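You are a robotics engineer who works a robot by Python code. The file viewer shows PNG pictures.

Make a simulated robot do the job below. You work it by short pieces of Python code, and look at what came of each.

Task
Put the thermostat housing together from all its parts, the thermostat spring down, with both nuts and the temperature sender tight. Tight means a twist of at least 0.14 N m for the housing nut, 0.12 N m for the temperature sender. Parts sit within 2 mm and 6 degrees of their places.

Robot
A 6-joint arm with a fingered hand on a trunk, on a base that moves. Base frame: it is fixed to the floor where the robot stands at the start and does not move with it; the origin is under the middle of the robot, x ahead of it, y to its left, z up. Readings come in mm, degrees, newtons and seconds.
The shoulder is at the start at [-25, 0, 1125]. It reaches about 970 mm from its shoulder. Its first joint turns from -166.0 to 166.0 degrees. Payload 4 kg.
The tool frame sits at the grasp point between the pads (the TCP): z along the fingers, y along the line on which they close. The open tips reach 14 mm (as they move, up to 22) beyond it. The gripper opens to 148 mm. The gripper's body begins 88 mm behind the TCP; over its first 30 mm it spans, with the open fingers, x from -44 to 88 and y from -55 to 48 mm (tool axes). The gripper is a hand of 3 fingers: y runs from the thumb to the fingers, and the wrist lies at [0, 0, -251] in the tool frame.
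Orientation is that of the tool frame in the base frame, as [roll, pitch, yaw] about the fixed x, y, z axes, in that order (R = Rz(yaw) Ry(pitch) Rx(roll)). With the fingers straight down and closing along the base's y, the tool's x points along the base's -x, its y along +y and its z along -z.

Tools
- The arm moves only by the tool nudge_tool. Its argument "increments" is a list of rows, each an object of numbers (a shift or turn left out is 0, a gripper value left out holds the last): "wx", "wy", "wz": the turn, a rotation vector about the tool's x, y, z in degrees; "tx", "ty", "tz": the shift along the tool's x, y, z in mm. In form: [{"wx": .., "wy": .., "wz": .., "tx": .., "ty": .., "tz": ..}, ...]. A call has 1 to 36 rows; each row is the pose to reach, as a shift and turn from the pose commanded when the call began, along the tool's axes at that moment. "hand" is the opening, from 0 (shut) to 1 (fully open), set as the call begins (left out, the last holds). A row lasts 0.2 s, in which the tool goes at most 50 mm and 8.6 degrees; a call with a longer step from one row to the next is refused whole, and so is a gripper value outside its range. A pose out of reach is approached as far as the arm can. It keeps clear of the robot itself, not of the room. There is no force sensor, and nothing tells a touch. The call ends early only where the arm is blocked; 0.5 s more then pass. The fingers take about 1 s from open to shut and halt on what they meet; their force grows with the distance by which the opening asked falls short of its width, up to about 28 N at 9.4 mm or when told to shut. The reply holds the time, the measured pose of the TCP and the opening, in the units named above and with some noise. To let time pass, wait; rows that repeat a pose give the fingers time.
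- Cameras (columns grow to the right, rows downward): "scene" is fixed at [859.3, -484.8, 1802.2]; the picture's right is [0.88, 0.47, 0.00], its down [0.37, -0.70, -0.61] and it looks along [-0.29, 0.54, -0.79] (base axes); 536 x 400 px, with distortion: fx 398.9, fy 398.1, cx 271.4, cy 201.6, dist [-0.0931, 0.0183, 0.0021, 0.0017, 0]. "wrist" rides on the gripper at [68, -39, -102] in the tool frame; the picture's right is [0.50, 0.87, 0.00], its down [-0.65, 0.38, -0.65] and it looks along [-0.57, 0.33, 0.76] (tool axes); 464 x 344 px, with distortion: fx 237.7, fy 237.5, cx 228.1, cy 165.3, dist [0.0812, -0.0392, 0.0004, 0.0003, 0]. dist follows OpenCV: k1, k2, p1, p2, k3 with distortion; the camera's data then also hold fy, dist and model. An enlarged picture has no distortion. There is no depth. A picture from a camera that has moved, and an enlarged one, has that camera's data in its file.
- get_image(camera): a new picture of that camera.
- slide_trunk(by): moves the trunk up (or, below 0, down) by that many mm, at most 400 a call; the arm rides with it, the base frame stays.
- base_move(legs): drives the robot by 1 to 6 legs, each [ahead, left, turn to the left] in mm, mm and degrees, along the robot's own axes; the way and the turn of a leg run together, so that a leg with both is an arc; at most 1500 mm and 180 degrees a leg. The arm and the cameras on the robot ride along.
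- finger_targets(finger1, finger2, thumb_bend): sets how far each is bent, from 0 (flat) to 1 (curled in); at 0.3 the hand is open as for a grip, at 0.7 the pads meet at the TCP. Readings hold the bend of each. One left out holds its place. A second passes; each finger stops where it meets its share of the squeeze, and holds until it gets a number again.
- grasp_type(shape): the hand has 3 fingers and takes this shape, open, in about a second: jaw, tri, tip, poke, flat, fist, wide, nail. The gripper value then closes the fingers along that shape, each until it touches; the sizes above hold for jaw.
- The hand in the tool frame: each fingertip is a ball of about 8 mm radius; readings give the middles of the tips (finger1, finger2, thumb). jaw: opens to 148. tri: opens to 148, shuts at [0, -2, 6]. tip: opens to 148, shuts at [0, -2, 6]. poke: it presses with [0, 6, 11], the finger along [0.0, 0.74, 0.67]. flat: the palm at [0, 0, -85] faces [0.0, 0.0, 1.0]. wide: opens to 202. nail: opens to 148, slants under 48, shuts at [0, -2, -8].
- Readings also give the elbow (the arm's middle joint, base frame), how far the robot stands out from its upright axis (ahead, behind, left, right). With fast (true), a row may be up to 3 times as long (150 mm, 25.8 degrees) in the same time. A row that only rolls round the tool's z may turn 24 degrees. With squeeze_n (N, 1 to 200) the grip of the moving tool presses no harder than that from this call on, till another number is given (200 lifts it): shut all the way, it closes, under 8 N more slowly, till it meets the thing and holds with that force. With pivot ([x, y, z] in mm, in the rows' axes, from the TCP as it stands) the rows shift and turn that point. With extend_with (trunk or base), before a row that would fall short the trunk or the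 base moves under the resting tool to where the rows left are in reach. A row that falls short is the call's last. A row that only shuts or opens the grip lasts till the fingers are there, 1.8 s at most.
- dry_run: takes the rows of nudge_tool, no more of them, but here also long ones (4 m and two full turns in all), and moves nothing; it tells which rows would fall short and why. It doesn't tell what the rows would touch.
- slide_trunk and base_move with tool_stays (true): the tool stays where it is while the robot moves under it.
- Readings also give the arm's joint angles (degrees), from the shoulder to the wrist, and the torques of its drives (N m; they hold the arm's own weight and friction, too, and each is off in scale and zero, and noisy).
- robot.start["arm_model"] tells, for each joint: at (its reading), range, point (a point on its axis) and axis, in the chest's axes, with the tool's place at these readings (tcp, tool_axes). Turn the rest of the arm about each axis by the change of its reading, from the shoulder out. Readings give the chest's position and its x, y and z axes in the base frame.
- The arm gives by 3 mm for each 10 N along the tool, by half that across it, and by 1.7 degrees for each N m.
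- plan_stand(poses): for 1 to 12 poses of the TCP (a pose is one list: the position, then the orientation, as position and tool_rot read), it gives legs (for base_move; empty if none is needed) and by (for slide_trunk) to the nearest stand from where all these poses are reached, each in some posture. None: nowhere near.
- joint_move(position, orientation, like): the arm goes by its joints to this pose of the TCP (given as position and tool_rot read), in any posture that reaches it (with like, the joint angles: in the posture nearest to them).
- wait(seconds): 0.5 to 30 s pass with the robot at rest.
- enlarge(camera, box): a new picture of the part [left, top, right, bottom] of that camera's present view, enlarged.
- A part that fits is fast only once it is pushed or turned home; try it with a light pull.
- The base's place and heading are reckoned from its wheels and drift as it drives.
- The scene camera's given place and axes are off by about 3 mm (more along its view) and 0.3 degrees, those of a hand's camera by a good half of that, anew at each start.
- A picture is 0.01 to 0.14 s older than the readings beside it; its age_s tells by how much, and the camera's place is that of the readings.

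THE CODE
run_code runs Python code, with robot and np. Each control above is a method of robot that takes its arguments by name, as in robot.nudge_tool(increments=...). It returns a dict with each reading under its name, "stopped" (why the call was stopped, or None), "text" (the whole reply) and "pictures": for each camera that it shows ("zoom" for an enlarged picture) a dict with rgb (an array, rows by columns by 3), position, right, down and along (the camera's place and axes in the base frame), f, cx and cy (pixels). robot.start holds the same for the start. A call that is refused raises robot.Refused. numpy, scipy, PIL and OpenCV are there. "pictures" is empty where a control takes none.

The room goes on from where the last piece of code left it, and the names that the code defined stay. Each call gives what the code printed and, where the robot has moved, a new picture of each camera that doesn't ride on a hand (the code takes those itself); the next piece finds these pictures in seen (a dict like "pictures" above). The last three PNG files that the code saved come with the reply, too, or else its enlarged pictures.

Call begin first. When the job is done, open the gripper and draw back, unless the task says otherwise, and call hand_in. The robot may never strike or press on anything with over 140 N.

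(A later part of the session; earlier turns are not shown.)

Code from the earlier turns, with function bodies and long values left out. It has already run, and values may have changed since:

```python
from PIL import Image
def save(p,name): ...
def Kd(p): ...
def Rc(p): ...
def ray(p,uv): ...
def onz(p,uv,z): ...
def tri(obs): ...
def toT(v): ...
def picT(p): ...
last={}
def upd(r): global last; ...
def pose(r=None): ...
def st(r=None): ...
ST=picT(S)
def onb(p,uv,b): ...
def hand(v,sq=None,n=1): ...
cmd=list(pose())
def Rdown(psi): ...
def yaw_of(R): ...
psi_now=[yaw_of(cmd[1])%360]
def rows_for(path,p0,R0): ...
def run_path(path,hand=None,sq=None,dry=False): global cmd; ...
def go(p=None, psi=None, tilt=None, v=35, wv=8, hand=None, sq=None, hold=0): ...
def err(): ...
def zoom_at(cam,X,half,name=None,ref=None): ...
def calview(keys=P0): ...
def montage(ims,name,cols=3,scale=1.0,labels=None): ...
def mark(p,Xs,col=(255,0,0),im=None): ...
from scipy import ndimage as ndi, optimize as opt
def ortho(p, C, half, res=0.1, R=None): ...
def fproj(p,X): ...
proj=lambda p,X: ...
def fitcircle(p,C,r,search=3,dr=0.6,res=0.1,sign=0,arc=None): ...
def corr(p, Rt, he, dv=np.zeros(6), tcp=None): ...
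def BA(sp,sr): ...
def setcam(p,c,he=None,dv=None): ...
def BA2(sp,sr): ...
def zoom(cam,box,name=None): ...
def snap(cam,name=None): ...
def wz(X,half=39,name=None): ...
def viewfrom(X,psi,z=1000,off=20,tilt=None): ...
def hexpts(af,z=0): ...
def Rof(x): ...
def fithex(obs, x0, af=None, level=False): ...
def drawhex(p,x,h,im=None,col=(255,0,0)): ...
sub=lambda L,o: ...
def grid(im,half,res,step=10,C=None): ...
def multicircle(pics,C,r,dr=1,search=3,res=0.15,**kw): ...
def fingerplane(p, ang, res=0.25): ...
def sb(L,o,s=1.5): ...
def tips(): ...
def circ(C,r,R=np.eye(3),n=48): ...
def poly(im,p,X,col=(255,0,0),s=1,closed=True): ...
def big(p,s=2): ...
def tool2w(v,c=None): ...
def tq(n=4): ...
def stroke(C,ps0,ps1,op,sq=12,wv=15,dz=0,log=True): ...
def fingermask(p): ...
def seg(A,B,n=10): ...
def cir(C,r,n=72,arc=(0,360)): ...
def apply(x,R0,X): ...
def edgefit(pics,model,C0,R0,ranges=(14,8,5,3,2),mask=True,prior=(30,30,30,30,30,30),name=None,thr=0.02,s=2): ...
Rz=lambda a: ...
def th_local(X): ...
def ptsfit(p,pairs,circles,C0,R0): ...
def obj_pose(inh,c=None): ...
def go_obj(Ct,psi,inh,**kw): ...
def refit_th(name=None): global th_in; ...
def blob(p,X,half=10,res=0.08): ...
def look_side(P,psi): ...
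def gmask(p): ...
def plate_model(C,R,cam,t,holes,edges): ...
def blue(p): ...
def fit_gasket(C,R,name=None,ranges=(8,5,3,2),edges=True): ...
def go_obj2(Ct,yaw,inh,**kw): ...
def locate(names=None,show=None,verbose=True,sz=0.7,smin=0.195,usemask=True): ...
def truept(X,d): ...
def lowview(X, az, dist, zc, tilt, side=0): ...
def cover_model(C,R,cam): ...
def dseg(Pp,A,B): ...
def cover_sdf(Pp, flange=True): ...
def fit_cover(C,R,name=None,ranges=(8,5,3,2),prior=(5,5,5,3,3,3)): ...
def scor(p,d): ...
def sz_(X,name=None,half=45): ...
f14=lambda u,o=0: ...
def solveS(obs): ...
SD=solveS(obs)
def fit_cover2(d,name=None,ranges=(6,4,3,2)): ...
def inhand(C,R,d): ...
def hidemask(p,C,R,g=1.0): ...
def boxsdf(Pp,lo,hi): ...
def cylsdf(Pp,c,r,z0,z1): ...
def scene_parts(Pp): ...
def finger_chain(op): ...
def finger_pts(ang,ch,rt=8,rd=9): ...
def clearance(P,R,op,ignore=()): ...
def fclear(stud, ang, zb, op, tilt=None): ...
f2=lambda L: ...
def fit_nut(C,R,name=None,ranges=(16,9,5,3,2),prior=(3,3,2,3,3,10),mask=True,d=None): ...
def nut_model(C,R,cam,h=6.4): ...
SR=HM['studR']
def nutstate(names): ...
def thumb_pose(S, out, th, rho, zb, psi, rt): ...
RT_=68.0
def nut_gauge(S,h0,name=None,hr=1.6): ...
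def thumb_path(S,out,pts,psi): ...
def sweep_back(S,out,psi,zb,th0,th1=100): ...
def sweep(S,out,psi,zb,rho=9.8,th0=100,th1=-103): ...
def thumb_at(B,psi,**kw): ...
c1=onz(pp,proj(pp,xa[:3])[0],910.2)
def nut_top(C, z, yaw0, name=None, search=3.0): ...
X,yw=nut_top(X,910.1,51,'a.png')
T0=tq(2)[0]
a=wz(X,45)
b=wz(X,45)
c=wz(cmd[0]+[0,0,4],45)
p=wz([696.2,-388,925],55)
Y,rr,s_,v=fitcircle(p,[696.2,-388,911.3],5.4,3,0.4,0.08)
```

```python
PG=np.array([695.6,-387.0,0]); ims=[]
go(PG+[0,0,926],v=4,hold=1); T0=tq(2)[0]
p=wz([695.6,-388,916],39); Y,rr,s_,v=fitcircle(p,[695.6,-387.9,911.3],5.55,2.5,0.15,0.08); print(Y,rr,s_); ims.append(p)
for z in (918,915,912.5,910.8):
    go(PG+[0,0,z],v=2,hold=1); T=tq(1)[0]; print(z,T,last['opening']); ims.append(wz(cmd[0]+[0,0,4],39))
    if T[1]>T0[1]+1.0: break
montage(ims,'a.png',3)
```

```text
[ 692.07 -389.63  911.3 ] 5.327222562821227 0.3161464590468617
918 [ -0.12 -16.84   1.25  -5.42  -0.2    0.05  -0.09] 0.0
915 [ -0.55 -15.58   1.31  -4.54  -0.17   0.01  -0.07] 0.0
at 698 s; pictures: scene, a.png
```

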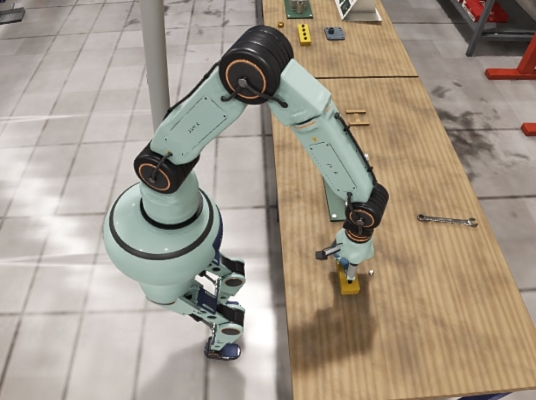

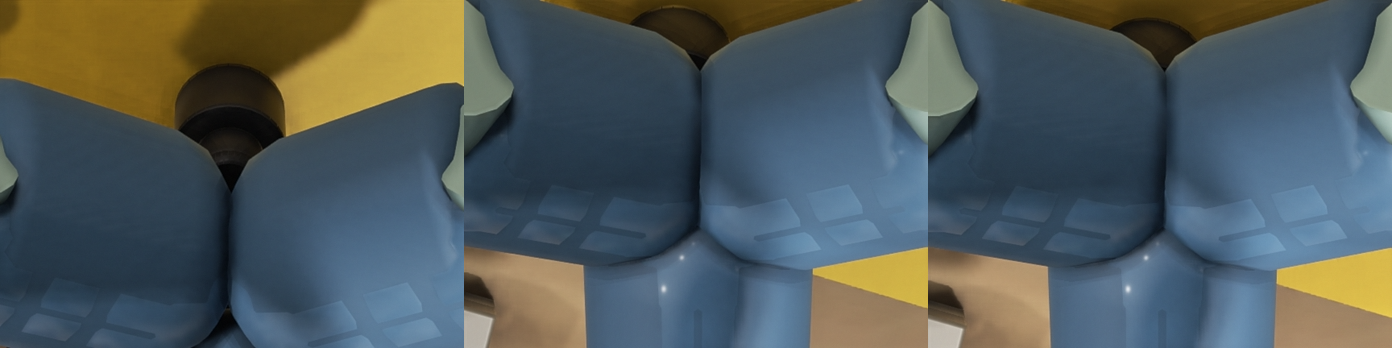

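```python
go(cmd[0]+[0,0,45],v=10); hand(40/148,n=2)
s=zoom('scene',[345,250,395,290],'b.png'); s=scor(s,SD)
g0=onz(scor(ST,SD),(370.5,272),884); print(g0)
go([g0[0],g0[1],950],v=20); go([g0[0],g0[1],920],v=10,hold=1)
p=wz(g0,70); Image.fromarray(big(p)).save('a.png')
```

```text
[ 759.3  -393.12  884.  ]
at 703 s; pictures: scene, b.png, a.png
```

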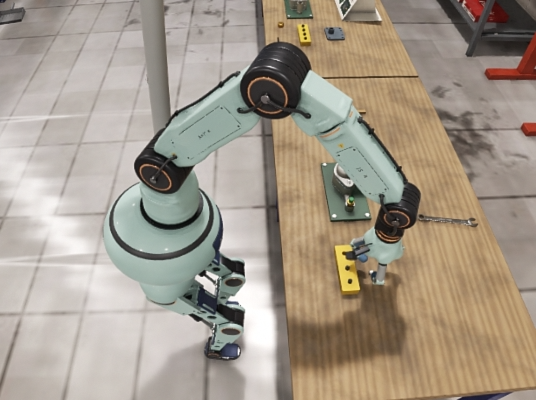

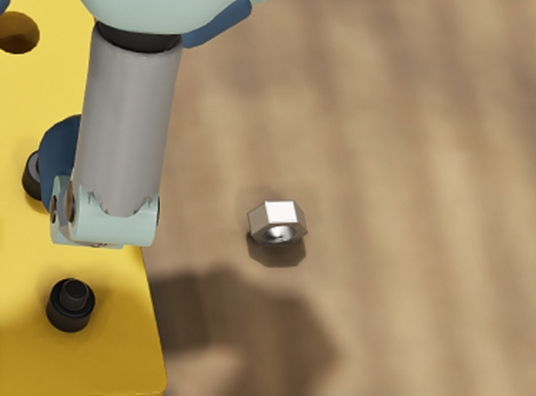

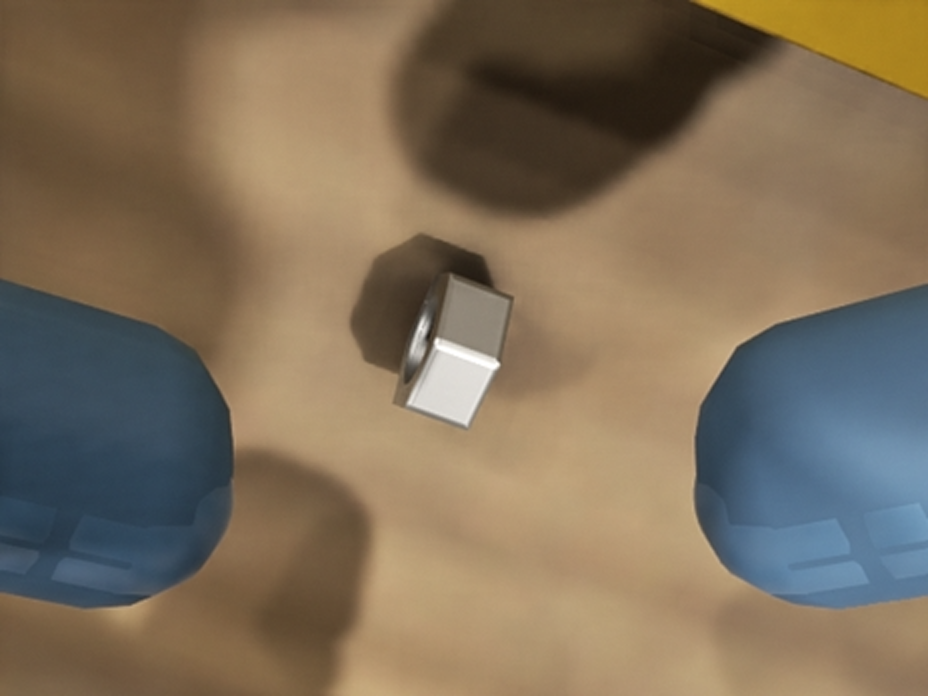

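```python
go(cmd[0]+[0,0,30]); upd(robot.grasp_type(shape='jaw')); hand(120/148,sq=200,n=3)
c2=onz(p,f2([(451,383)])[0],892.6); print(c2)
V=[]
for psi in (215,55):
    ph=np.radians(psi+30); go([c2[0]+30*np.cos(ph),c2[1]+30*np.sin(ph),950],psi,hold=1); V.append(wz(c2-[0,0,6],39))
montage(V,'a.png',2,1.6)
```

```text
[ 758.93 -394.66  892.6 ]
at 712 s; pictures: scene, a.png
```

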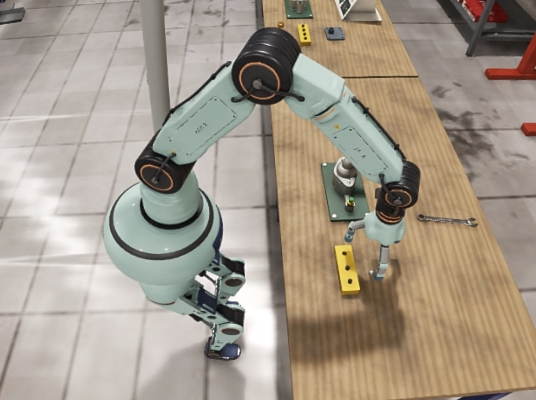

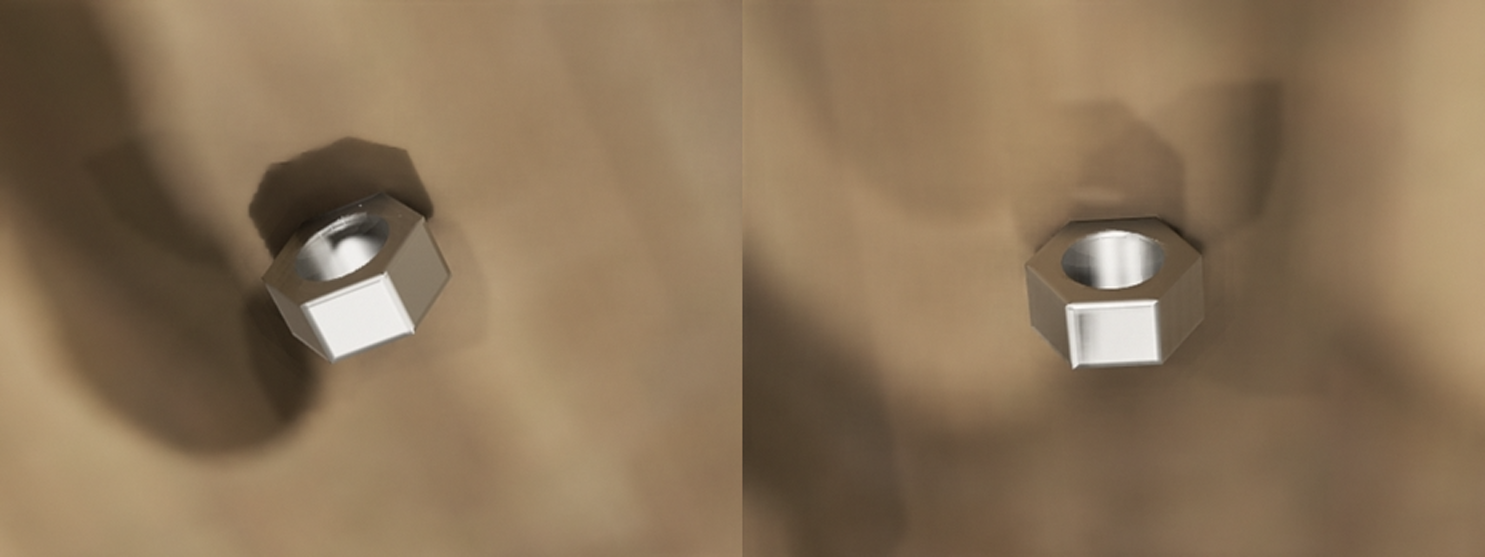

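```python
X,e=tri([(p,f2([(451,383)])[0]),(V[0],(np.array([358,318])+.5)/1.6-.5),(V[1],(np.array([1115-742.4,335])+.5)/1.6-.5)]); print(X,e)
go(cmd[0]+[0,0,30]); thumb_at([X[0],X[1]-20,975],165); print(clearance(cmd[0]+[0,0,-83],cmd[1],120,ignore=('table',)))
thumb_at([X[0],X[1]-20,910],165,v=15); thumb_at([X[0],X[1]-20,X[2]-0.5],165,v=5,hold=1); ims=[wz(X+[0,3,-6],50)]
for db in (-11,-7,-4):
    thumb_at([X[0],X[1]+db,X[2]-0.5],165,v=1.5,hold=1); ims.append(wz(X+[0,3,-6],50))
montage(ims,'a.png',2)
```

```text
[ 759.03 -395.4   893.67] [0.83, 0.76, 0.35]
(np.float64(15.7), 'tray')
at 721 s; pictures: scene, a.png
```

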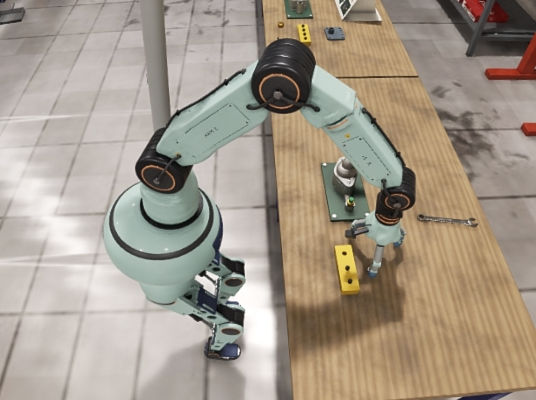

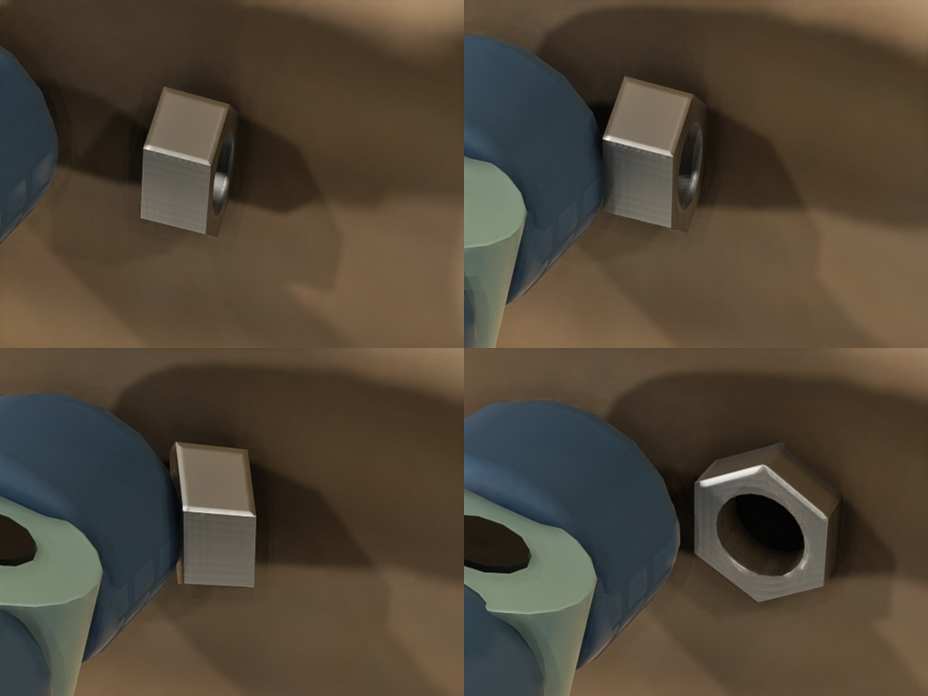

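```python
p=ims[3]; cs=[np.array(u,float)-[464,348] for u in [(764,464),(828,519),(822,587),(760,602),(695,549),(695,484)]]
xa,e=fithex([(p,cs)],[*onz(p,np.mean(cs,0),886.5),0,0,0,13],af=13.0,level=True); print(xa,e)
FN=np.array([(14.5+5,-8),(39,-16),(58.5,-44),(36,-88)])
def clear_nail(P,R,ignore=('table',),ch=FN):
    pts=[finger_pts(a,ch,rt=9,rd=10) for a in(30,150,270)]; Pp=np.vstack([p for p,r in pts])@R.T+P; Rr=np.concatenate([r for p,r in pts])
    D={k:(v-Rr).min() for k,v in scene_parts(Pp).items() if k not in ignore}; k=min(D,key=D.get); return round(D[k],1),k
fl=(xa[5]+30)%60
for ps in fl+30+np.array([0,60,120,180]): print(ps,clear_nail(np.array([xa[0],xa[1],879.5]),Rdown(ps)))
```

```text
[ 758.69 -385.63  887.88    0.      0.     58.48   13.  ] 0.12905858734575196
58.47528918313296 (np.float64(-3.9), 'tray')
118.47528918313296 (np.float64(-4.7), 'tray')
178.47528918313296 (np.float64(-3.9), 'tray')
238.47528918313296 (np.float64(-4.7), 'tray')
at 721 s; pictures: none, as the robot has not moved
```

```python
u=np.array([np.cos(np.radians(28.5)),np.sin(np.radians(28.5)),0]); N0=np.array([xa[0],xa[1],0])
go(cmd[0]+[0,0,35],v=12); thumb_at(N0-19*u+[0,0,925],118.5); thumb_at(N0-19*u+[0,0,889.5],118.5,v=8,hold=1); print(tq(1)[0])
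thumb_at(N0+2*u+[0,0,889.5],118.5,v=2.5,hold=1); thumb_at(N0-3*u+[0,0,890],118.5,v=3,hold=1)
X,yw=nut_top(N0+16*u+[0,0,887],887.2,58.5,'a.png',search=4)
go(cmd[0]+[0,0,45],v=15)
upd(robot.grasp_type(shape='nail')); hand(40/148,n=3); hand(23/148,n=3); upd(robot.wait(seconds=0.7)); print(last['opening'],tips())
ps=(yw+30)%60+150; print(ps,clear_nail(np.array([X[0],X[1],879.5]),Rdown(ps)))
go([X[0],X[1],925],ps); go([X[0],X[1],892],v=8,hold=1); X,yw=nut_top(X,887,yw,'b.png')
```

```text
[ -0.49 -20.78   1.25  -5.75  -0.18   0.08  -0.04]
nut [ 772.83 -378.52  887.2 ] yaw 55.5 score 0.43 rel tcp [-42.98 -23.9   -8.8 ]
22.0 [19.36 -8.1  19.47 -7.8  18.8  -8.3 ]
175.5 (np.float64(9.2), 'tray')
nut [ 772.35 -378.28  887.  ] yaw 57.0 score 0.4 rel tcp [-0.48  0.24 -5.  ]
at 739 s; pictures: scene, a.png, b.png
```

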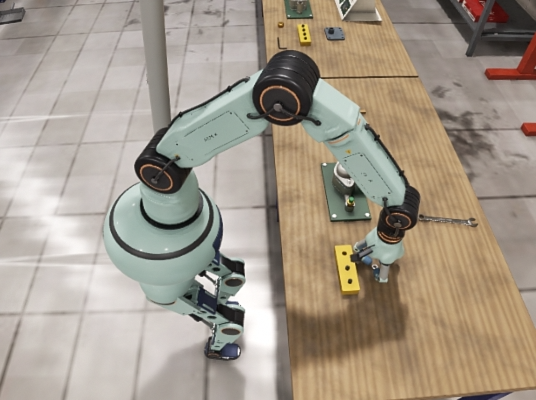

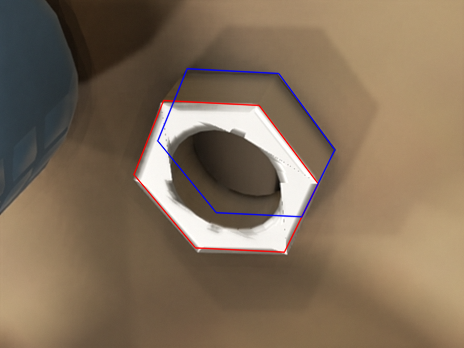

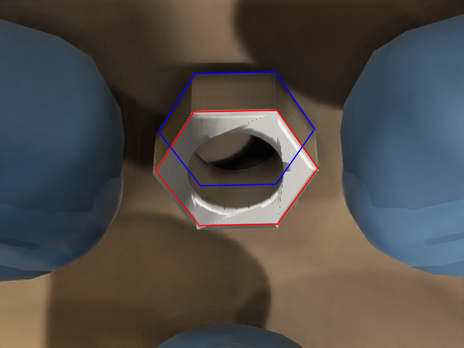

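```python
go([X[0],X[1],883],psi=176.5,v=3,hold=1); T0=tq(2)[0]; X,yw=nut_top(X,887,yw)
for z in (880.5,879.5,878.5,877.5,876.5):
    go([X[0],X[1],z],v=2,hold=1); T=tq(1)[0]; print(z,T,tips())
    if T[1]>T0[1]+2.6: break
zc=z; ims=[wz(cmd[0]+[0,0,5],39)]
hand(0,sq=5,n=1); print(last['time_s'],last['opening'],tips()); ims.append(wz(cmd[0]+[0,0,5],39))
go(cmd[0]+[0,0,6],v=8); print(last['time_s'],last['opening'],tips(),last['joint torques']); ims.append(wz(cmd[0]+[0,0,5],39))
for k in range(3):
    upd(robot.wait(seconds=4)); print(last['time_s'],last['opening'],tips()); ims.append(wz(cmd[0]+[0,0,5],39))
montage(ims,'a.png',3)
```

```text
nut [ 772.71 -378.4   887.  ] yaw 57.0 score 0.4 rel tcp [ 0.36 -0.12  4.  ]
880.5 [ -0.49 -19.4    1.18  -5.43  -0.19   0.12  -0.04] [19.23 -8.   18.72 -7.6  18.8  -8.3 ]
879.5 [  0.29 -18.94   0.85  -4.58  -0.33  -0.08  -0.07] [19.23 -8.   18.61 -8.2  18.8  -8.3 ]
878.5 [ -0.26 -17.34   1.15  -4.54  -0.18   0.05  -0.09] [19.96 -6.9  20.19 -7.7  18.8  -8.3 ]
877.5 [ -0.06 -16.13   1.32  -4.05  -0.24  -0.15  -0.07] [19.96 -6.9  19.19 -7.8  19.9  -7.8 ]
746.9 11.7 [12.74 -8.1  13.92 -7.8  13.7  -8.3 ]
747.6 11.1 [12.97 -8.8  12.57 -9.2  12.5  -9.4 ] [-0.5, -19.37, 1.24, -5.86, -0.18, 0.01, -0.08]
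751.6 10.8 [12.97 -8.8  12.57 -9.2  12.5  -9.4 ]
755.6 10.3 [12.41 -8.1  12.7  -9.1  12.5  -9.4 ]
759.6 10.0 [12.41 -8.1  11.05 -9.3  11.6  -8.9 ]
at 760 s; pictures: scene, a.png
```

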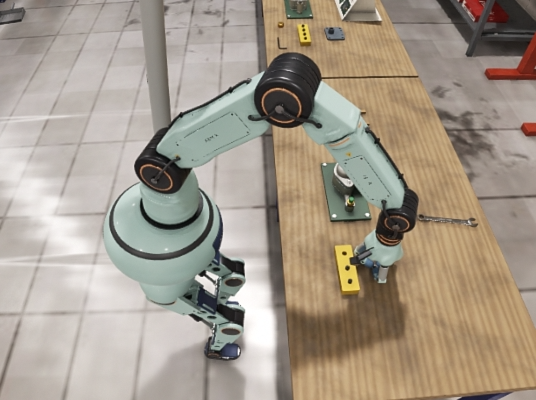

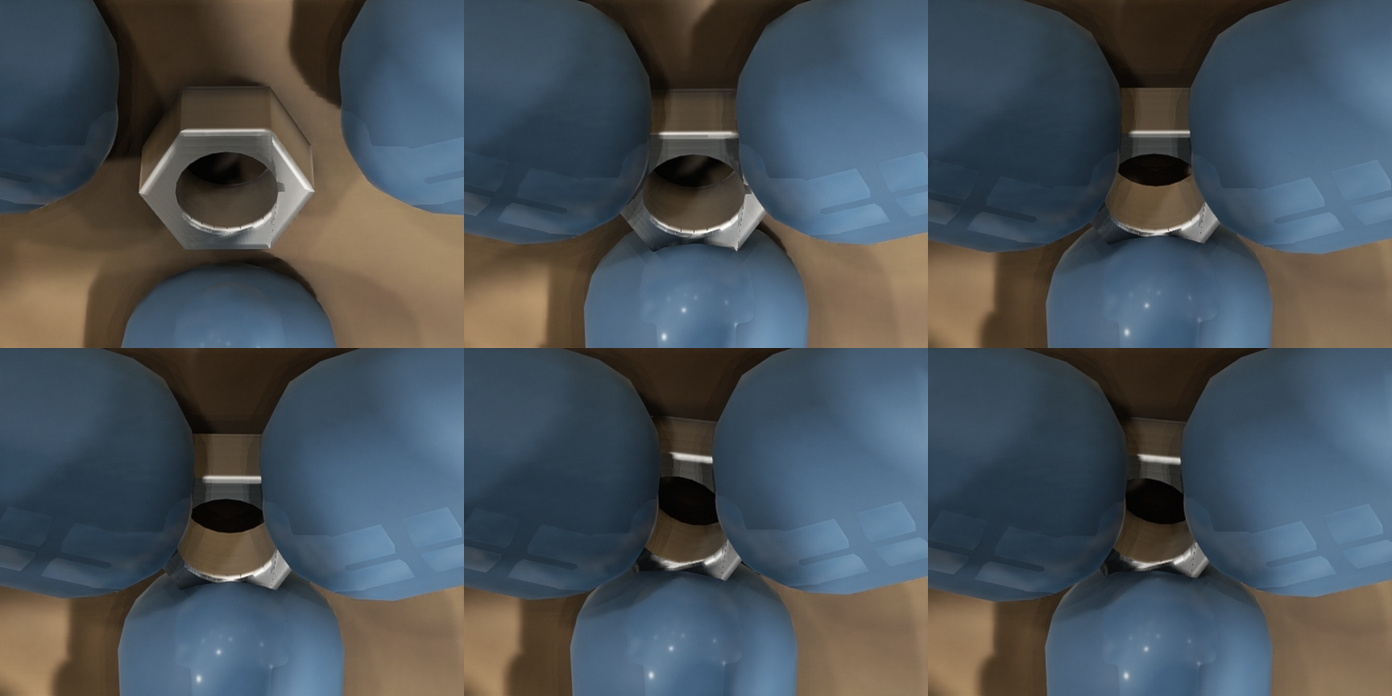

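```python
def nail_test(sq,press=877.5,waits=(3,3,3,3),op=0):
    global X,yw
    hand(23/148,sq=200,n=3); go([cmd[0][0],cmd[0][1],888],v=4); go([cmd[0][0],cmd[0][1],883],v=3,hold=1); X,yw=nut_top(X,887,yw)
    ps=psi_now[0]+((yw-psi_now[0]+30)%60-30)
    go([X[0],X[1],882],psi=ps,hold=1); go([X[0],X[1],press],v=2,hold=1)
    hand(op,sq=sq,n=1); print(last['time_s'],last['opening'],tips()); ims=[wz(cmd[0]+[0,0,5],39)]
    go([X[0],X[1],884],v=8); print(last['time_s'],last['opening'],tips(),last['joint torques']); ims.append(wz(cmd[0]+[0,0,5],39))
    for w_ in waits:
        upd(robot.wait(seconds=w_)); print(last['time_s'],last['opening'],tips()); ims.append(wz(cmd[0]+[0,0,5],39))
    return ims
montage(nail_test(2.5),'a.png',3)
```

```text
nut [ 772.95 -379.72  887.  ] yaw 57.0 score 0.39 rel tcp [ 0.24 -1.32  4.  ]
764.5 11.5 [13.87 -8.1  14.13 -7.8  12.8  -7.2 ]
765.1 11.9 [11.92 -8.7  12.79 -9.1  13.1  -9.  ] [-0.32, -19.67, 1.11, -5.71, -0.27, 0.09, -0.04]
768.1 11.9 [11.92 -8.7  12.79 -9.1  13.1  -9.  ]
771.1 11.9 [13.02 -8.4  12.79 -9.1  13.1  -9.  ]
774.1 12.0 [12.75 -8.8  12.79 -9.1  13.1  -9.  ]
777.1 12.0 [12.75 -8.8  12.79 -9.1  13.1  -9.  ]
at 777 s; pictures: scene, a.png
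```

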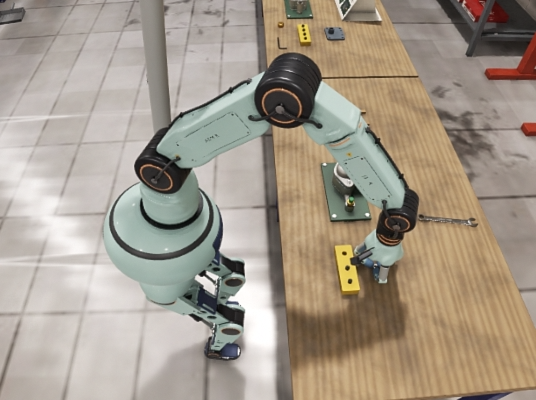

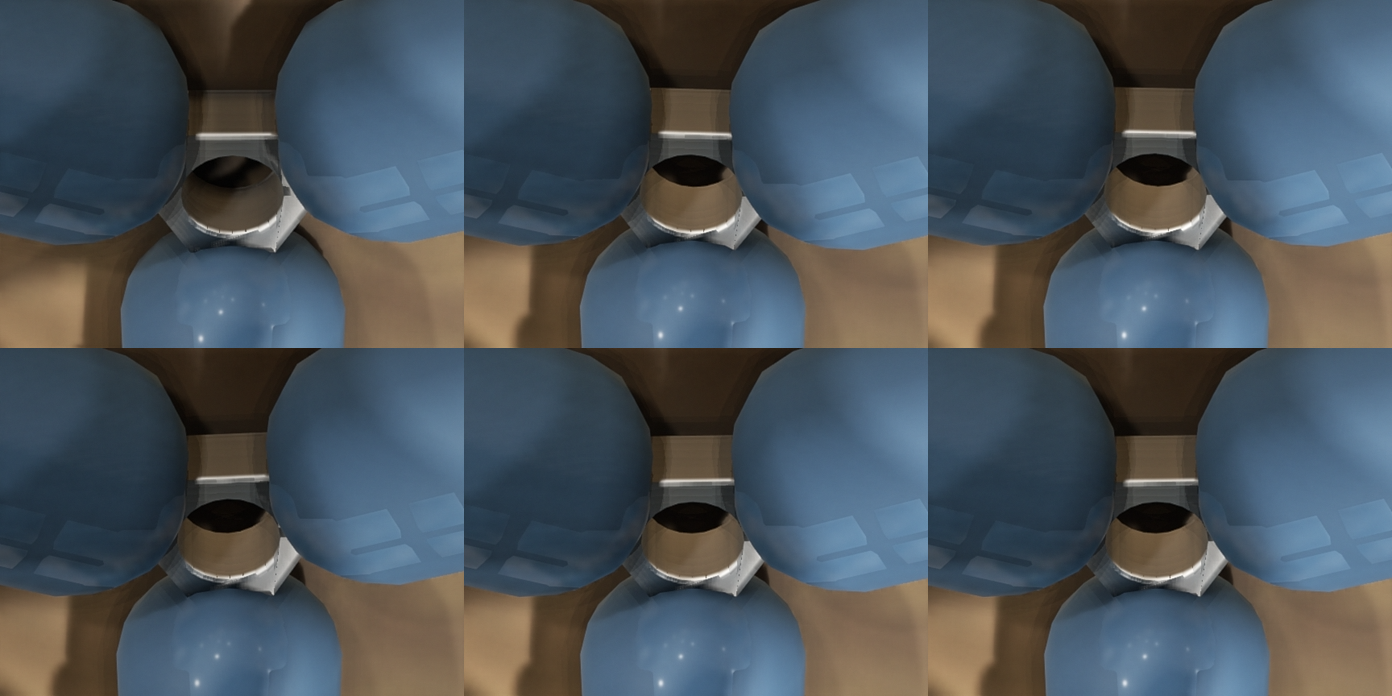

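```python
Xn,ywn=nut_top(cmd[0]+[0,0,7.6],cmd[0][2]+7.6,57); off=(Xn-cmd[0])[:2]
go([cmd[0][0],cmd[0][1],932],v=16); go([695.6,-387.9,938],v=20); go([695.6,-387.9,934],v=4,hold=1); print(last['time_s'],last['opening'])
p=wz([695.6,-388,922],45); Y,rr,s_,v=fitcircle(p,[695.6,-387.9,911.3],5.58,3,0.12,0.1); print(Y,rr,s_,off)
ims=[p]
if last['opening']>10.5 and s_>0.33 and np.abs(off).max()<1.2:
    PG=np.array([Y[0]-off[0],Y[1]-off[1],0])
    go(PG+[0,0,918],v=6); go(PG+[0,0,913],v=2.5,hold=1); print(last['time_s'],last['opening'],last['joint torques']); ims.append(wz(cmd[0]+[0,0,5],39))
montage(ims,'a.png',2,1.5)
```

```text
nut [ 772.95 -379.96  891.6 ] yaw 58.5 score 0.23 rel tcp [ 0.   -0.24  7.6 ]
780.0 11.5
[ 696.91 -388.59  911.3 ] 5.671491398395272 0.4577575331532167 [ 0.   -0.24]
781.6 11.9 [-0.16, -16.99, 1.24, -5.3, -0.14, 0.0, -0.08]
at 782 s; pictures: scene, a.png
```

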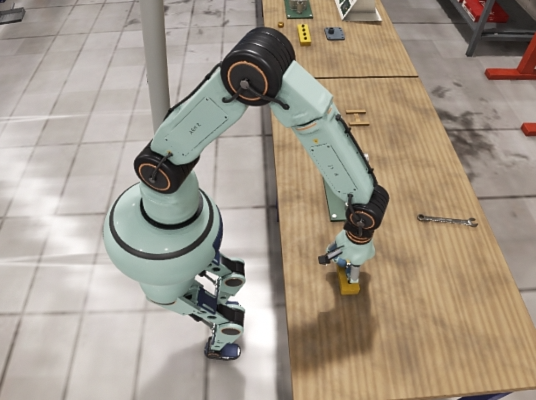

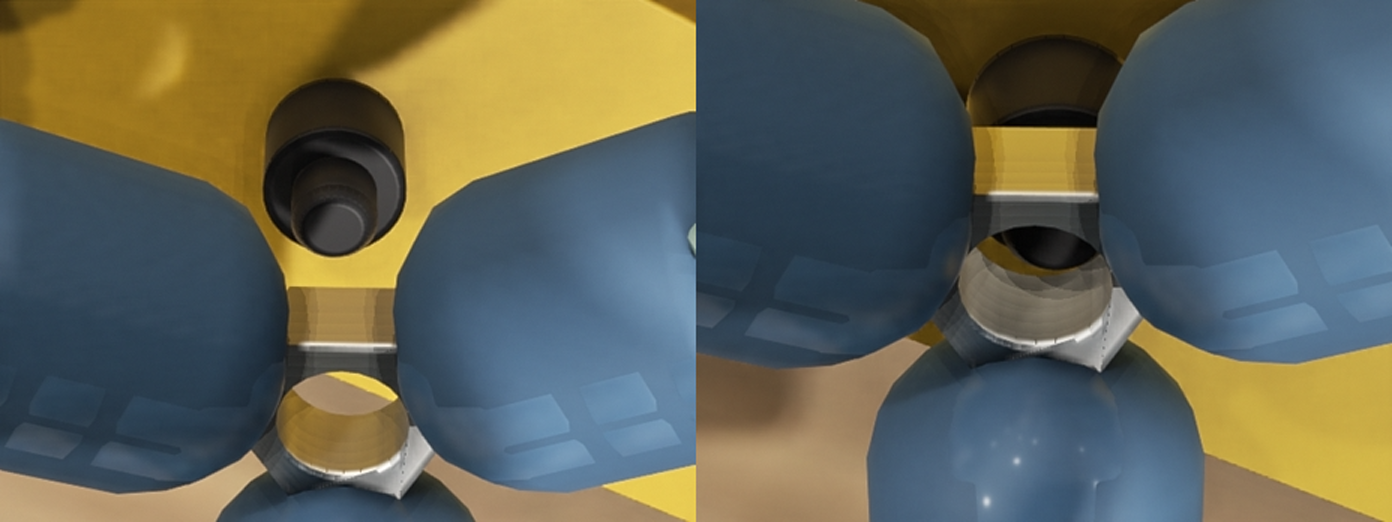

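```python
PG=PG+0.8*np.array([np.cos(np.radians(117)),np.sin(np.radians(117)),0])
go(PG+[0,0,912.5]); go(PG+[0,0,910],v=1.3); print(last['opening'],last['joint torques']); a=wz(cmd[0]+[0,0,5],39)
hand(25/148,n=2); b=wz(cmd[0]+[0,0,5],39)
go(cmd[0]+[0,0,35],v=8); upd(robot.grasp_type(shape='jaw')); hand(40/148,sq=200,n=3); hand(25/148,n=3); upd(robot.wait(seconds=0.6))
go(PG+[0,0,930],v=6,hold=1); X,yw=nut_top(PG+[0,0,918],918,58,'b.png'); c=wz(X,39)
montage([a,b,c],'a.png',3)
```

```text
11.9 [0.02, -16.72, 1.21, -4.89, -0.15, -0.05, -0.1]
nut [ 695.94 -388.6   918.  ] yaw 58.0 score 0.5 rel tcp [ -0.6   -0.96 -12.  ]
at 792 s; pictures: scene, b.png, a.png
```

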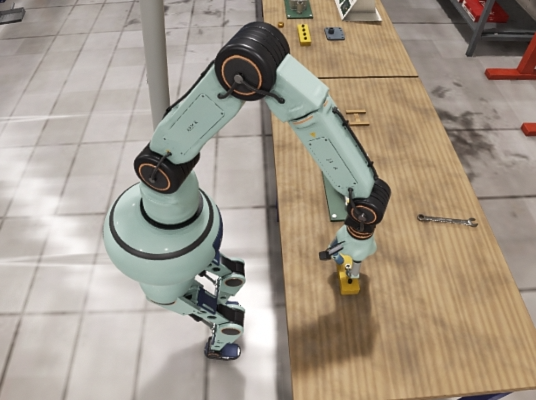

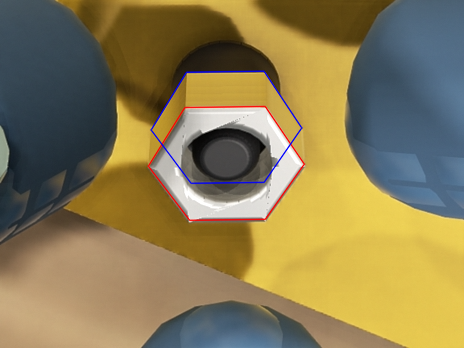

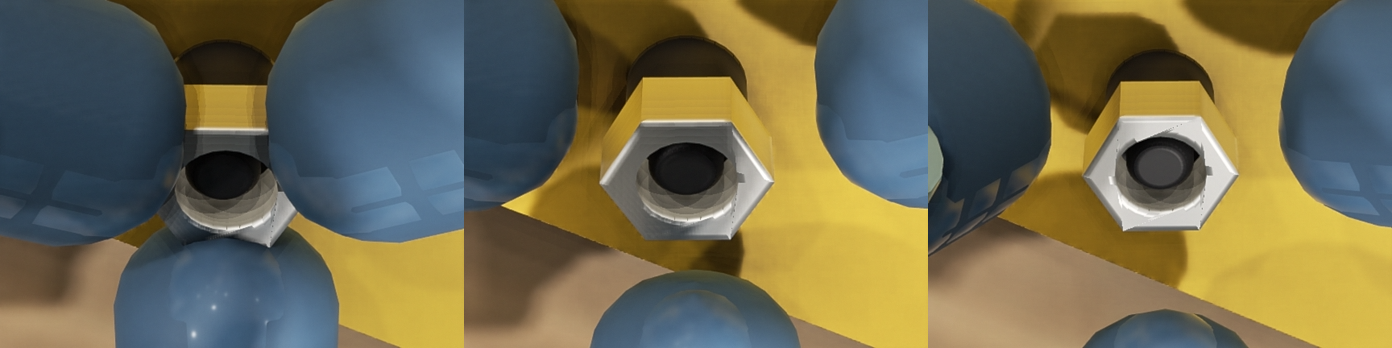

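```python
xa,e=fithex([(c,[np.array(u,float)-[928,0] for u in [(1120,115),(1202,115),(1240,174),(1200,231),(1122,231),(1082,175)]])],[*X,0,0,58,13],af=13.0,level=True); print(xa,e)
go([xa[0],xa[1],921.0],178,v=3,hold=1); X,yw=nut_top(xa[:3],918.5,58)
if np.abs(X-cmd[0])[:2].max()>0.5: go([X[0],X[1],921.0],hold=1)
hand(0,sq=5,n=2); print(last['opening'],tips()); a=wz(cmd[0]+[0,0,-3],39)
go(cmd[0]+[0,0,9],v=3,hold=1); print(last['opening'],tips()); b=wz(cmd[0]+[0,0,-3],39)
upd(robot.wait(seconds=4)); print(last['opening'],tips()); c=wz(cmd[0]+[0,0,-3],39)
montage([a,b,c],'a.png',3)
Xn,ywn=nut_top(cmd[0]+[0,0,-2.3],cmd[0][2]-2.3,58,'b.png')
```

```text
[ 694.43 -389.23  920.65   -0.     -0.     57.15   13.  ] 0.038736371711135135
nut [ 695.27 -388.63  918.5 ] yaw 58.0 score 0.51 rel tcp [ 0.84  0.6  -2.5 ]
8.6 [13.07  6.6  14.08  6.4  11.81  6.  ]
8.6 [12.08  5.8  13.19  6.1  11.81  6.  ]
9.4 [12.44  5.1  13.38  5.8  11.81  6.  ]
nut [ 695.39 -388.87  927.7 ] yaw 53.5 score 0.26 rel tcp [ 0.12 -0.24 -2.3 ]
at 800 s; pictures: scene, a.png, b.png
```

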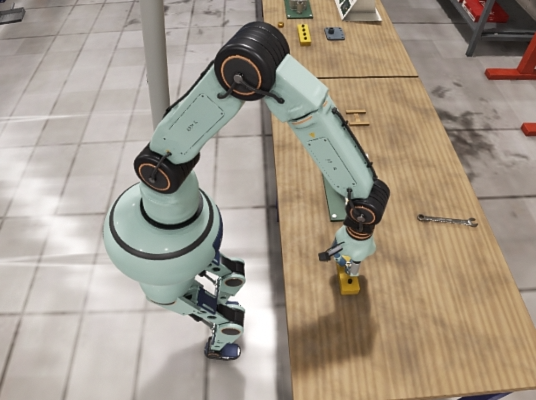

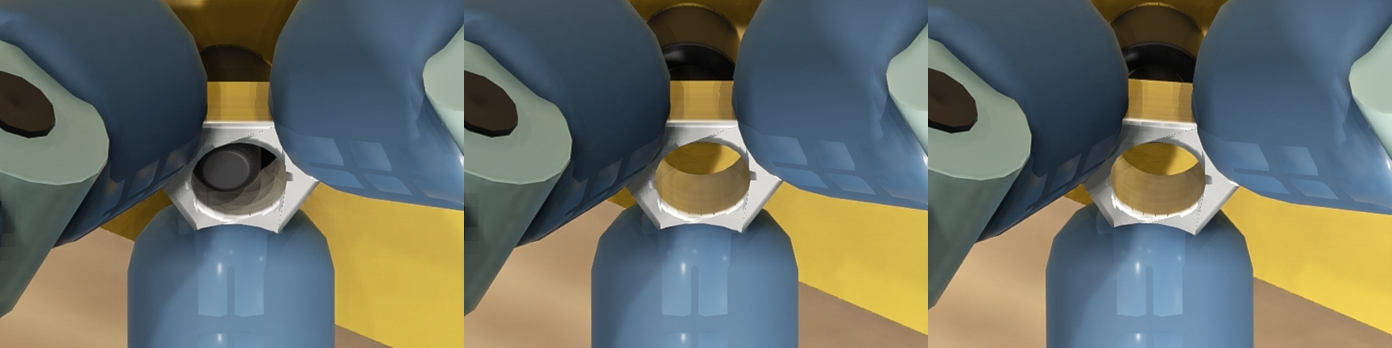

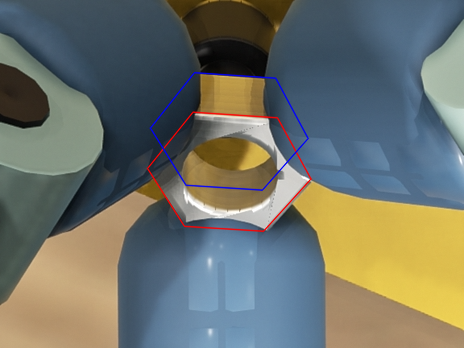

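```python
for ps in (170,175,180): print(ps,[clearance(np.array([SR[0],SR[1],z]),Rdown(ps),9,ignore=('studs',)) for z in (1005,990,975,965,958)])
go([cmd[0][0],cmd[0][1],1010],v=25); go([SR[0]-3,SR[1]-25,1010],175,v=35); go([SR[0]+0.9,SR[1]-0.3,985],v=12); go([SR[0]+0.9,SR[1]-0.3,974],v=6,hold=1); print(last['opening'])
d=locate(['studR','bNR','bFR','bNL'],usemask=False,show='b.png'); a=wz(cmd[0]+[0,0,-10],39); Image.fromarray(big(a)).save('a.png')
```

```text
170 [(np.float64(18.1), 'dome'), (np.float64(11.7), 'dome'), (np.float64(6.3), 'dome'), (np.float64(1.9), 'dome'), (np.float64(-0.9), 'dome')]
175 [(np.float64(16.4), 'dome'), (np.float64(9.5), 'dome'), (np.float64(6.3), 'dome'), (np.float64(3.0), 'dome'), (np.float64(0.8), 'dome')]
180 [(np.float64(14.9), 'dome'), (np.float64(7.5), 'dome'), (np.float64(3.8), 'dome'), (np.float64(0.9), 'dome'), (np.float64(-1.0), 'dome')]
8.9
   studR [-0.    0.76  0.  ] 0.37 True
   bFR [2.13 0.45 0.  ] -158.39 False
   bNL [-0.13  0.37  0.  ] 103.8 True
offset [-0.05 -0.8   0.14  0.07 -0.   -0.06] n 2 rms 0.025
at 805 s; pictures: scene, b.png, a.png
```

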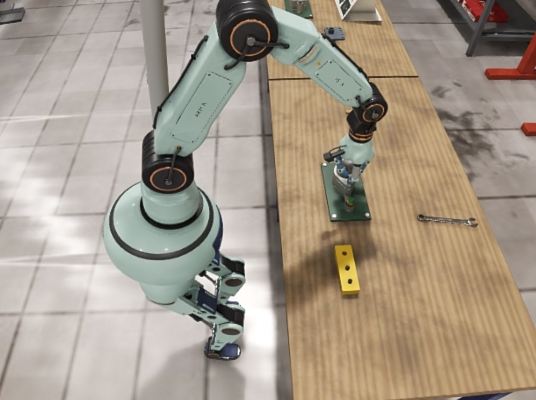

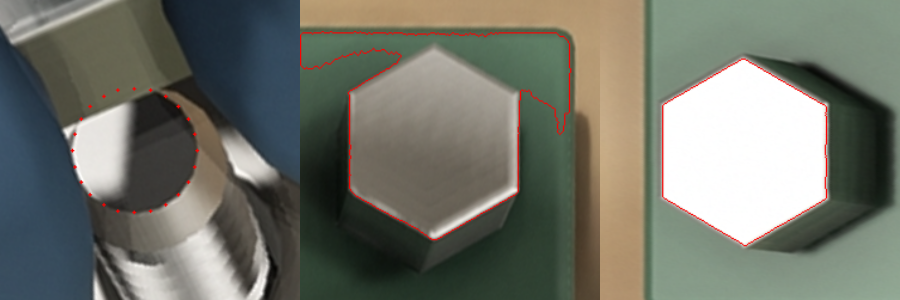

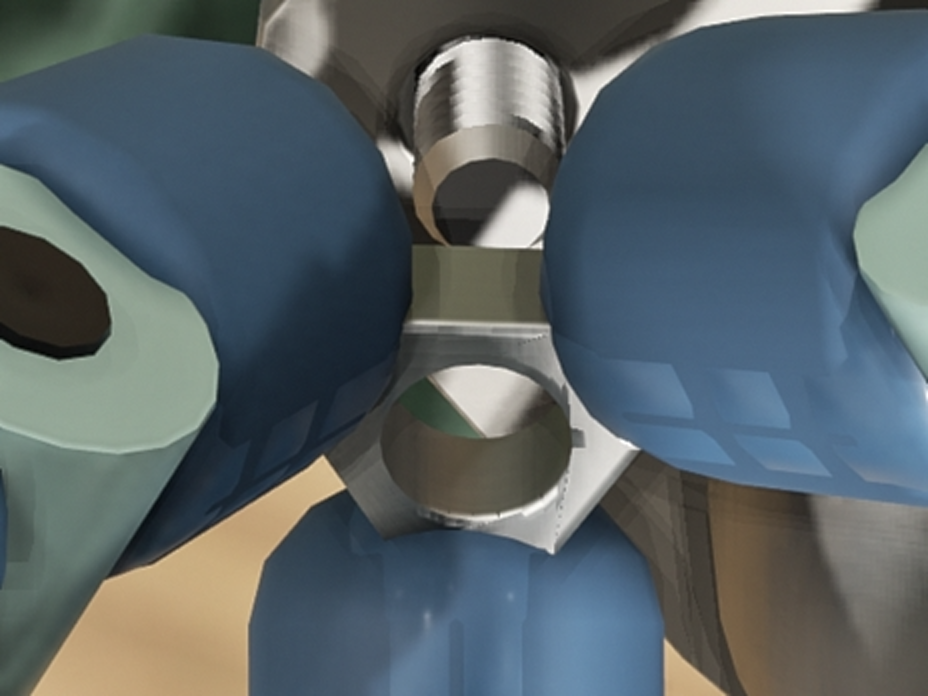

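```python
NC=np.array([SR[0]+0.6,SR[1]+0.35,0]); ims=[]
for z in (963,960,958,956.5):
    go(NC+[0,0,z],v=3,hold=1); T=last['joint torques']; print(z,T,last['opening'],tips()); ims.append(wz(cmd[0]+[0,0,-4],39))
    if z==963: T0=T
    if T[3]>T0[3]+0.9: break
montage(ims,'a.png',2,1.4)
```

```text
963 [-1.28, -16.31, 1.41, -5.77, -0.15, 0.0, -0.1] 8.9 [12.94  6.2  12.44  6.2  11.81  6.  ]
960 [-1.58, -16.42, 1.15, -5.45, -0.17, 0.03, -0.06] 8.9 [12.94  6.2  12.44  6.2  11.81  6.  ]
958 [-2.27, -15.77, 1.28, -5.61, 0.09, -0.14, -0.04] 8.9 [12.4   6.7  12.44  6.2  11.81  6.  ]
956.5 [-1.76, -16.28, 1.3, -5.64, 0.05, -0.02, -0.1] 8.4 [11.57  5.5   9.73  5.8  10.4   5.5 ]
at 808 s; pictures: scene, a.png
```

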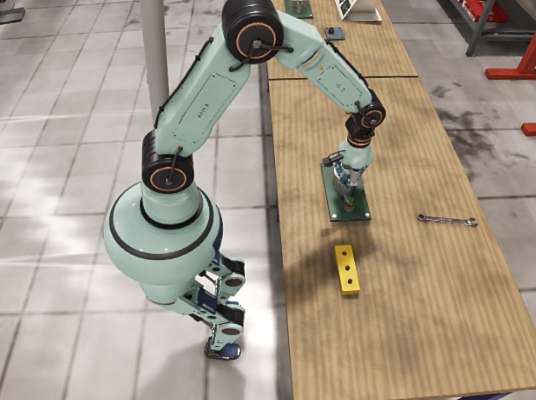

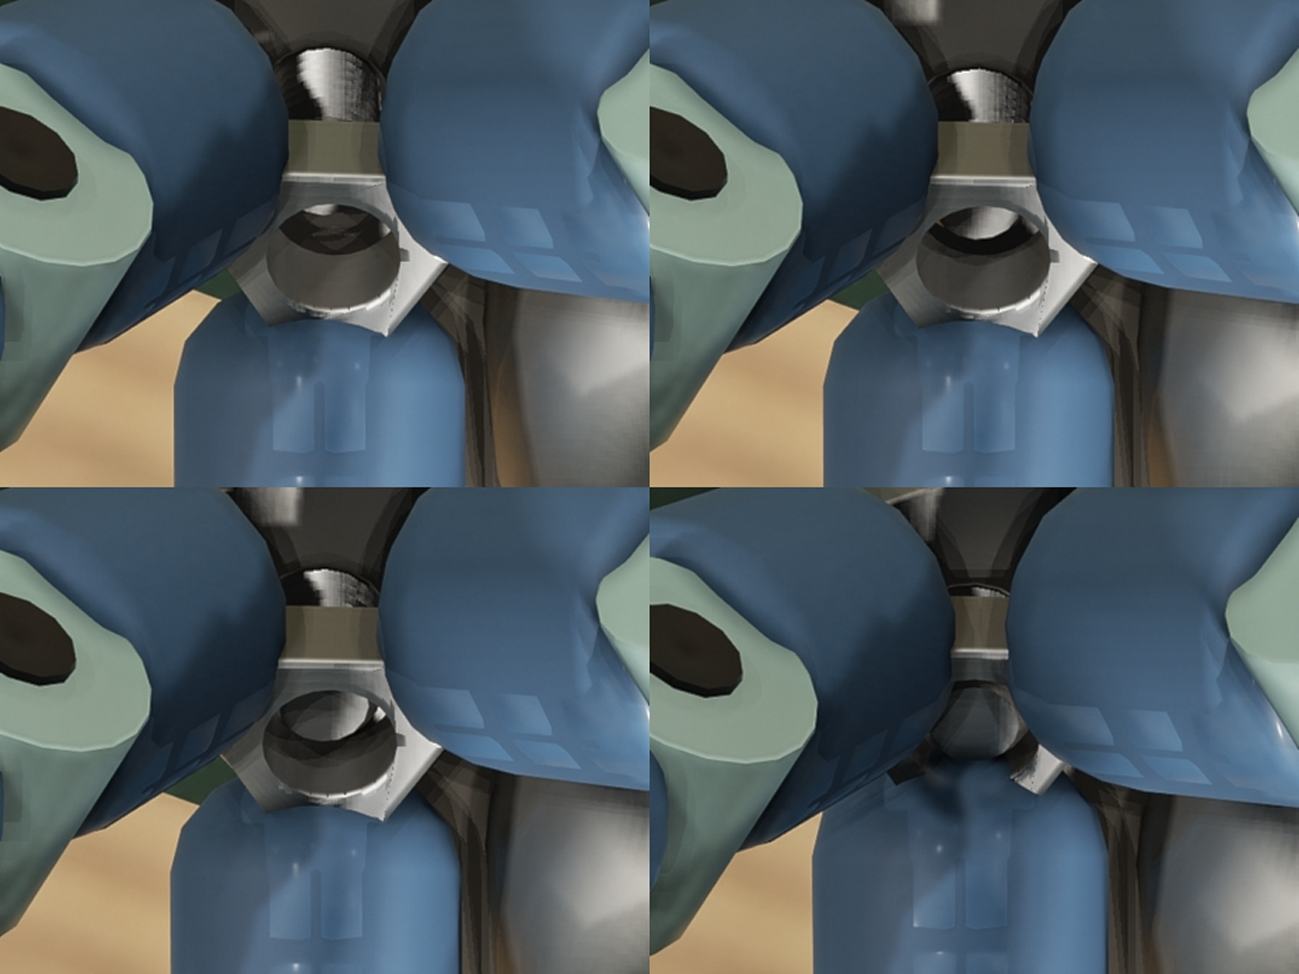

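```python
go(NC+[0,0,955.3],hold=1); print(tq(1)[0]); go(NC+[0,0,956],hold=0); hand(21/148,n=3)
g,im=nut_gauge(SR,1.0,'a.png'); print(g)
go(NC+[0,-1.5,975],v=5); go(NC+[-3,-8,1000],v=10); go(NC+[-10,-15,1060],v=15)
hand(120/148,sq=200,n=4); upd(robot.wait(seconds=0.7)); print(last['fingertips'])
P,R=thumb_pose(SR,270,100,20.5,950.3,180,RT_); print([clearance(P+[0,0,h_],R,120,ignore=('flange',)) for h_ in (100,80,60,40,20,10,0)])
```

```text
[ -1.73 -16.89   1.05  -5.41  -0.18   0.03  -0.03]
{'yaw': np.float64(55.0), 'h': np.float64(1.1), 'sc': 0.43, 'off': array([0.24, 0.24]), 'ss': np.float64(0.42)}
[[57.7, 33.9, 5.5], [-59.0, 33.5, 6.4], [-0.1, -67.9, 5.9]]
[(np.float64(51.1), 'dome'), (np.float64(35.6), 'dome'), (np.float64(23.5), 'dome'), (np.float64(17.5), 'dome'), (np.float64(13.8), 'dome'), (np.float64(9.8), 'dome'), (np.float64(8.4), 'studs')]
at 816 s; pictures: scene, a.png
```

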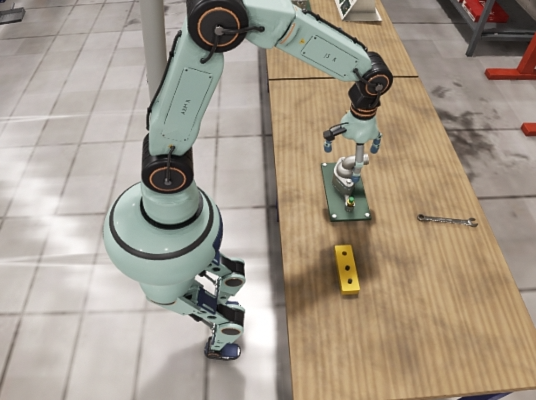

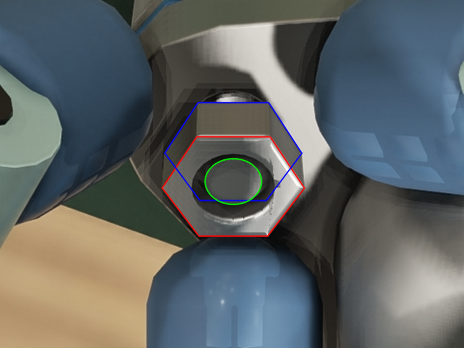

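```python
TO=np.array([0.9,-0.5,0.3])
go([P[0],P[1],1060],180,v=25); go(P+TO+[0,0,25],v=15); go(P+TO,v=6,hold=1)
g,im=nut_gauge(SR,1.0); print(g); ims=[im]; hR=g['h']
for k in range(3):
    T=sweep(SR,270,180,950.2); sweep_back(SR,270,180,950.4,-99); g,im=nut_gauge(SR,hR-0.5); hR=g['h']; print(g,T); ims.append(im)
montage(ims,'a.png',2)
```

```text
{'yaw': np.float64(55.0), 'h': np.float64(1.2), 'sc': 0.36, 'off': array([ 0.76, -1.07]), 'ss': np.float64(0.31)}
{'yaw': np.float64(20.0), 'h': np.float64(0.2), 'sc': 0.35, 'off': array([ 0.85, -0.78]), 'ss': np.float64(0.32)} [-0.72, -17.3, 1.2, -6.6, -0.88, -0.55, -0.21]
{'yaw': np.float64(34.0), 'h': np.float64(-0.2), 'sc': 0.36, 'off': array([ 0.9 , -1.83]), 'ss': np.float64(0.32)} [-1.99, -16.73, 1.27, -6.9, -0.29, -0.74, -0.27]
{'yaw': np.float64(14.0), 'h': np.float64(-0.7), 'sc': 0.34, 'off': array([ 0.57, -1.3 ]), 'ss': np.float64(0.3)} [-0.6, -17.07, 1.19, -7.03, -0.69, -0.74, -0.34]
at 846 s; pictures: scene, a.png
```

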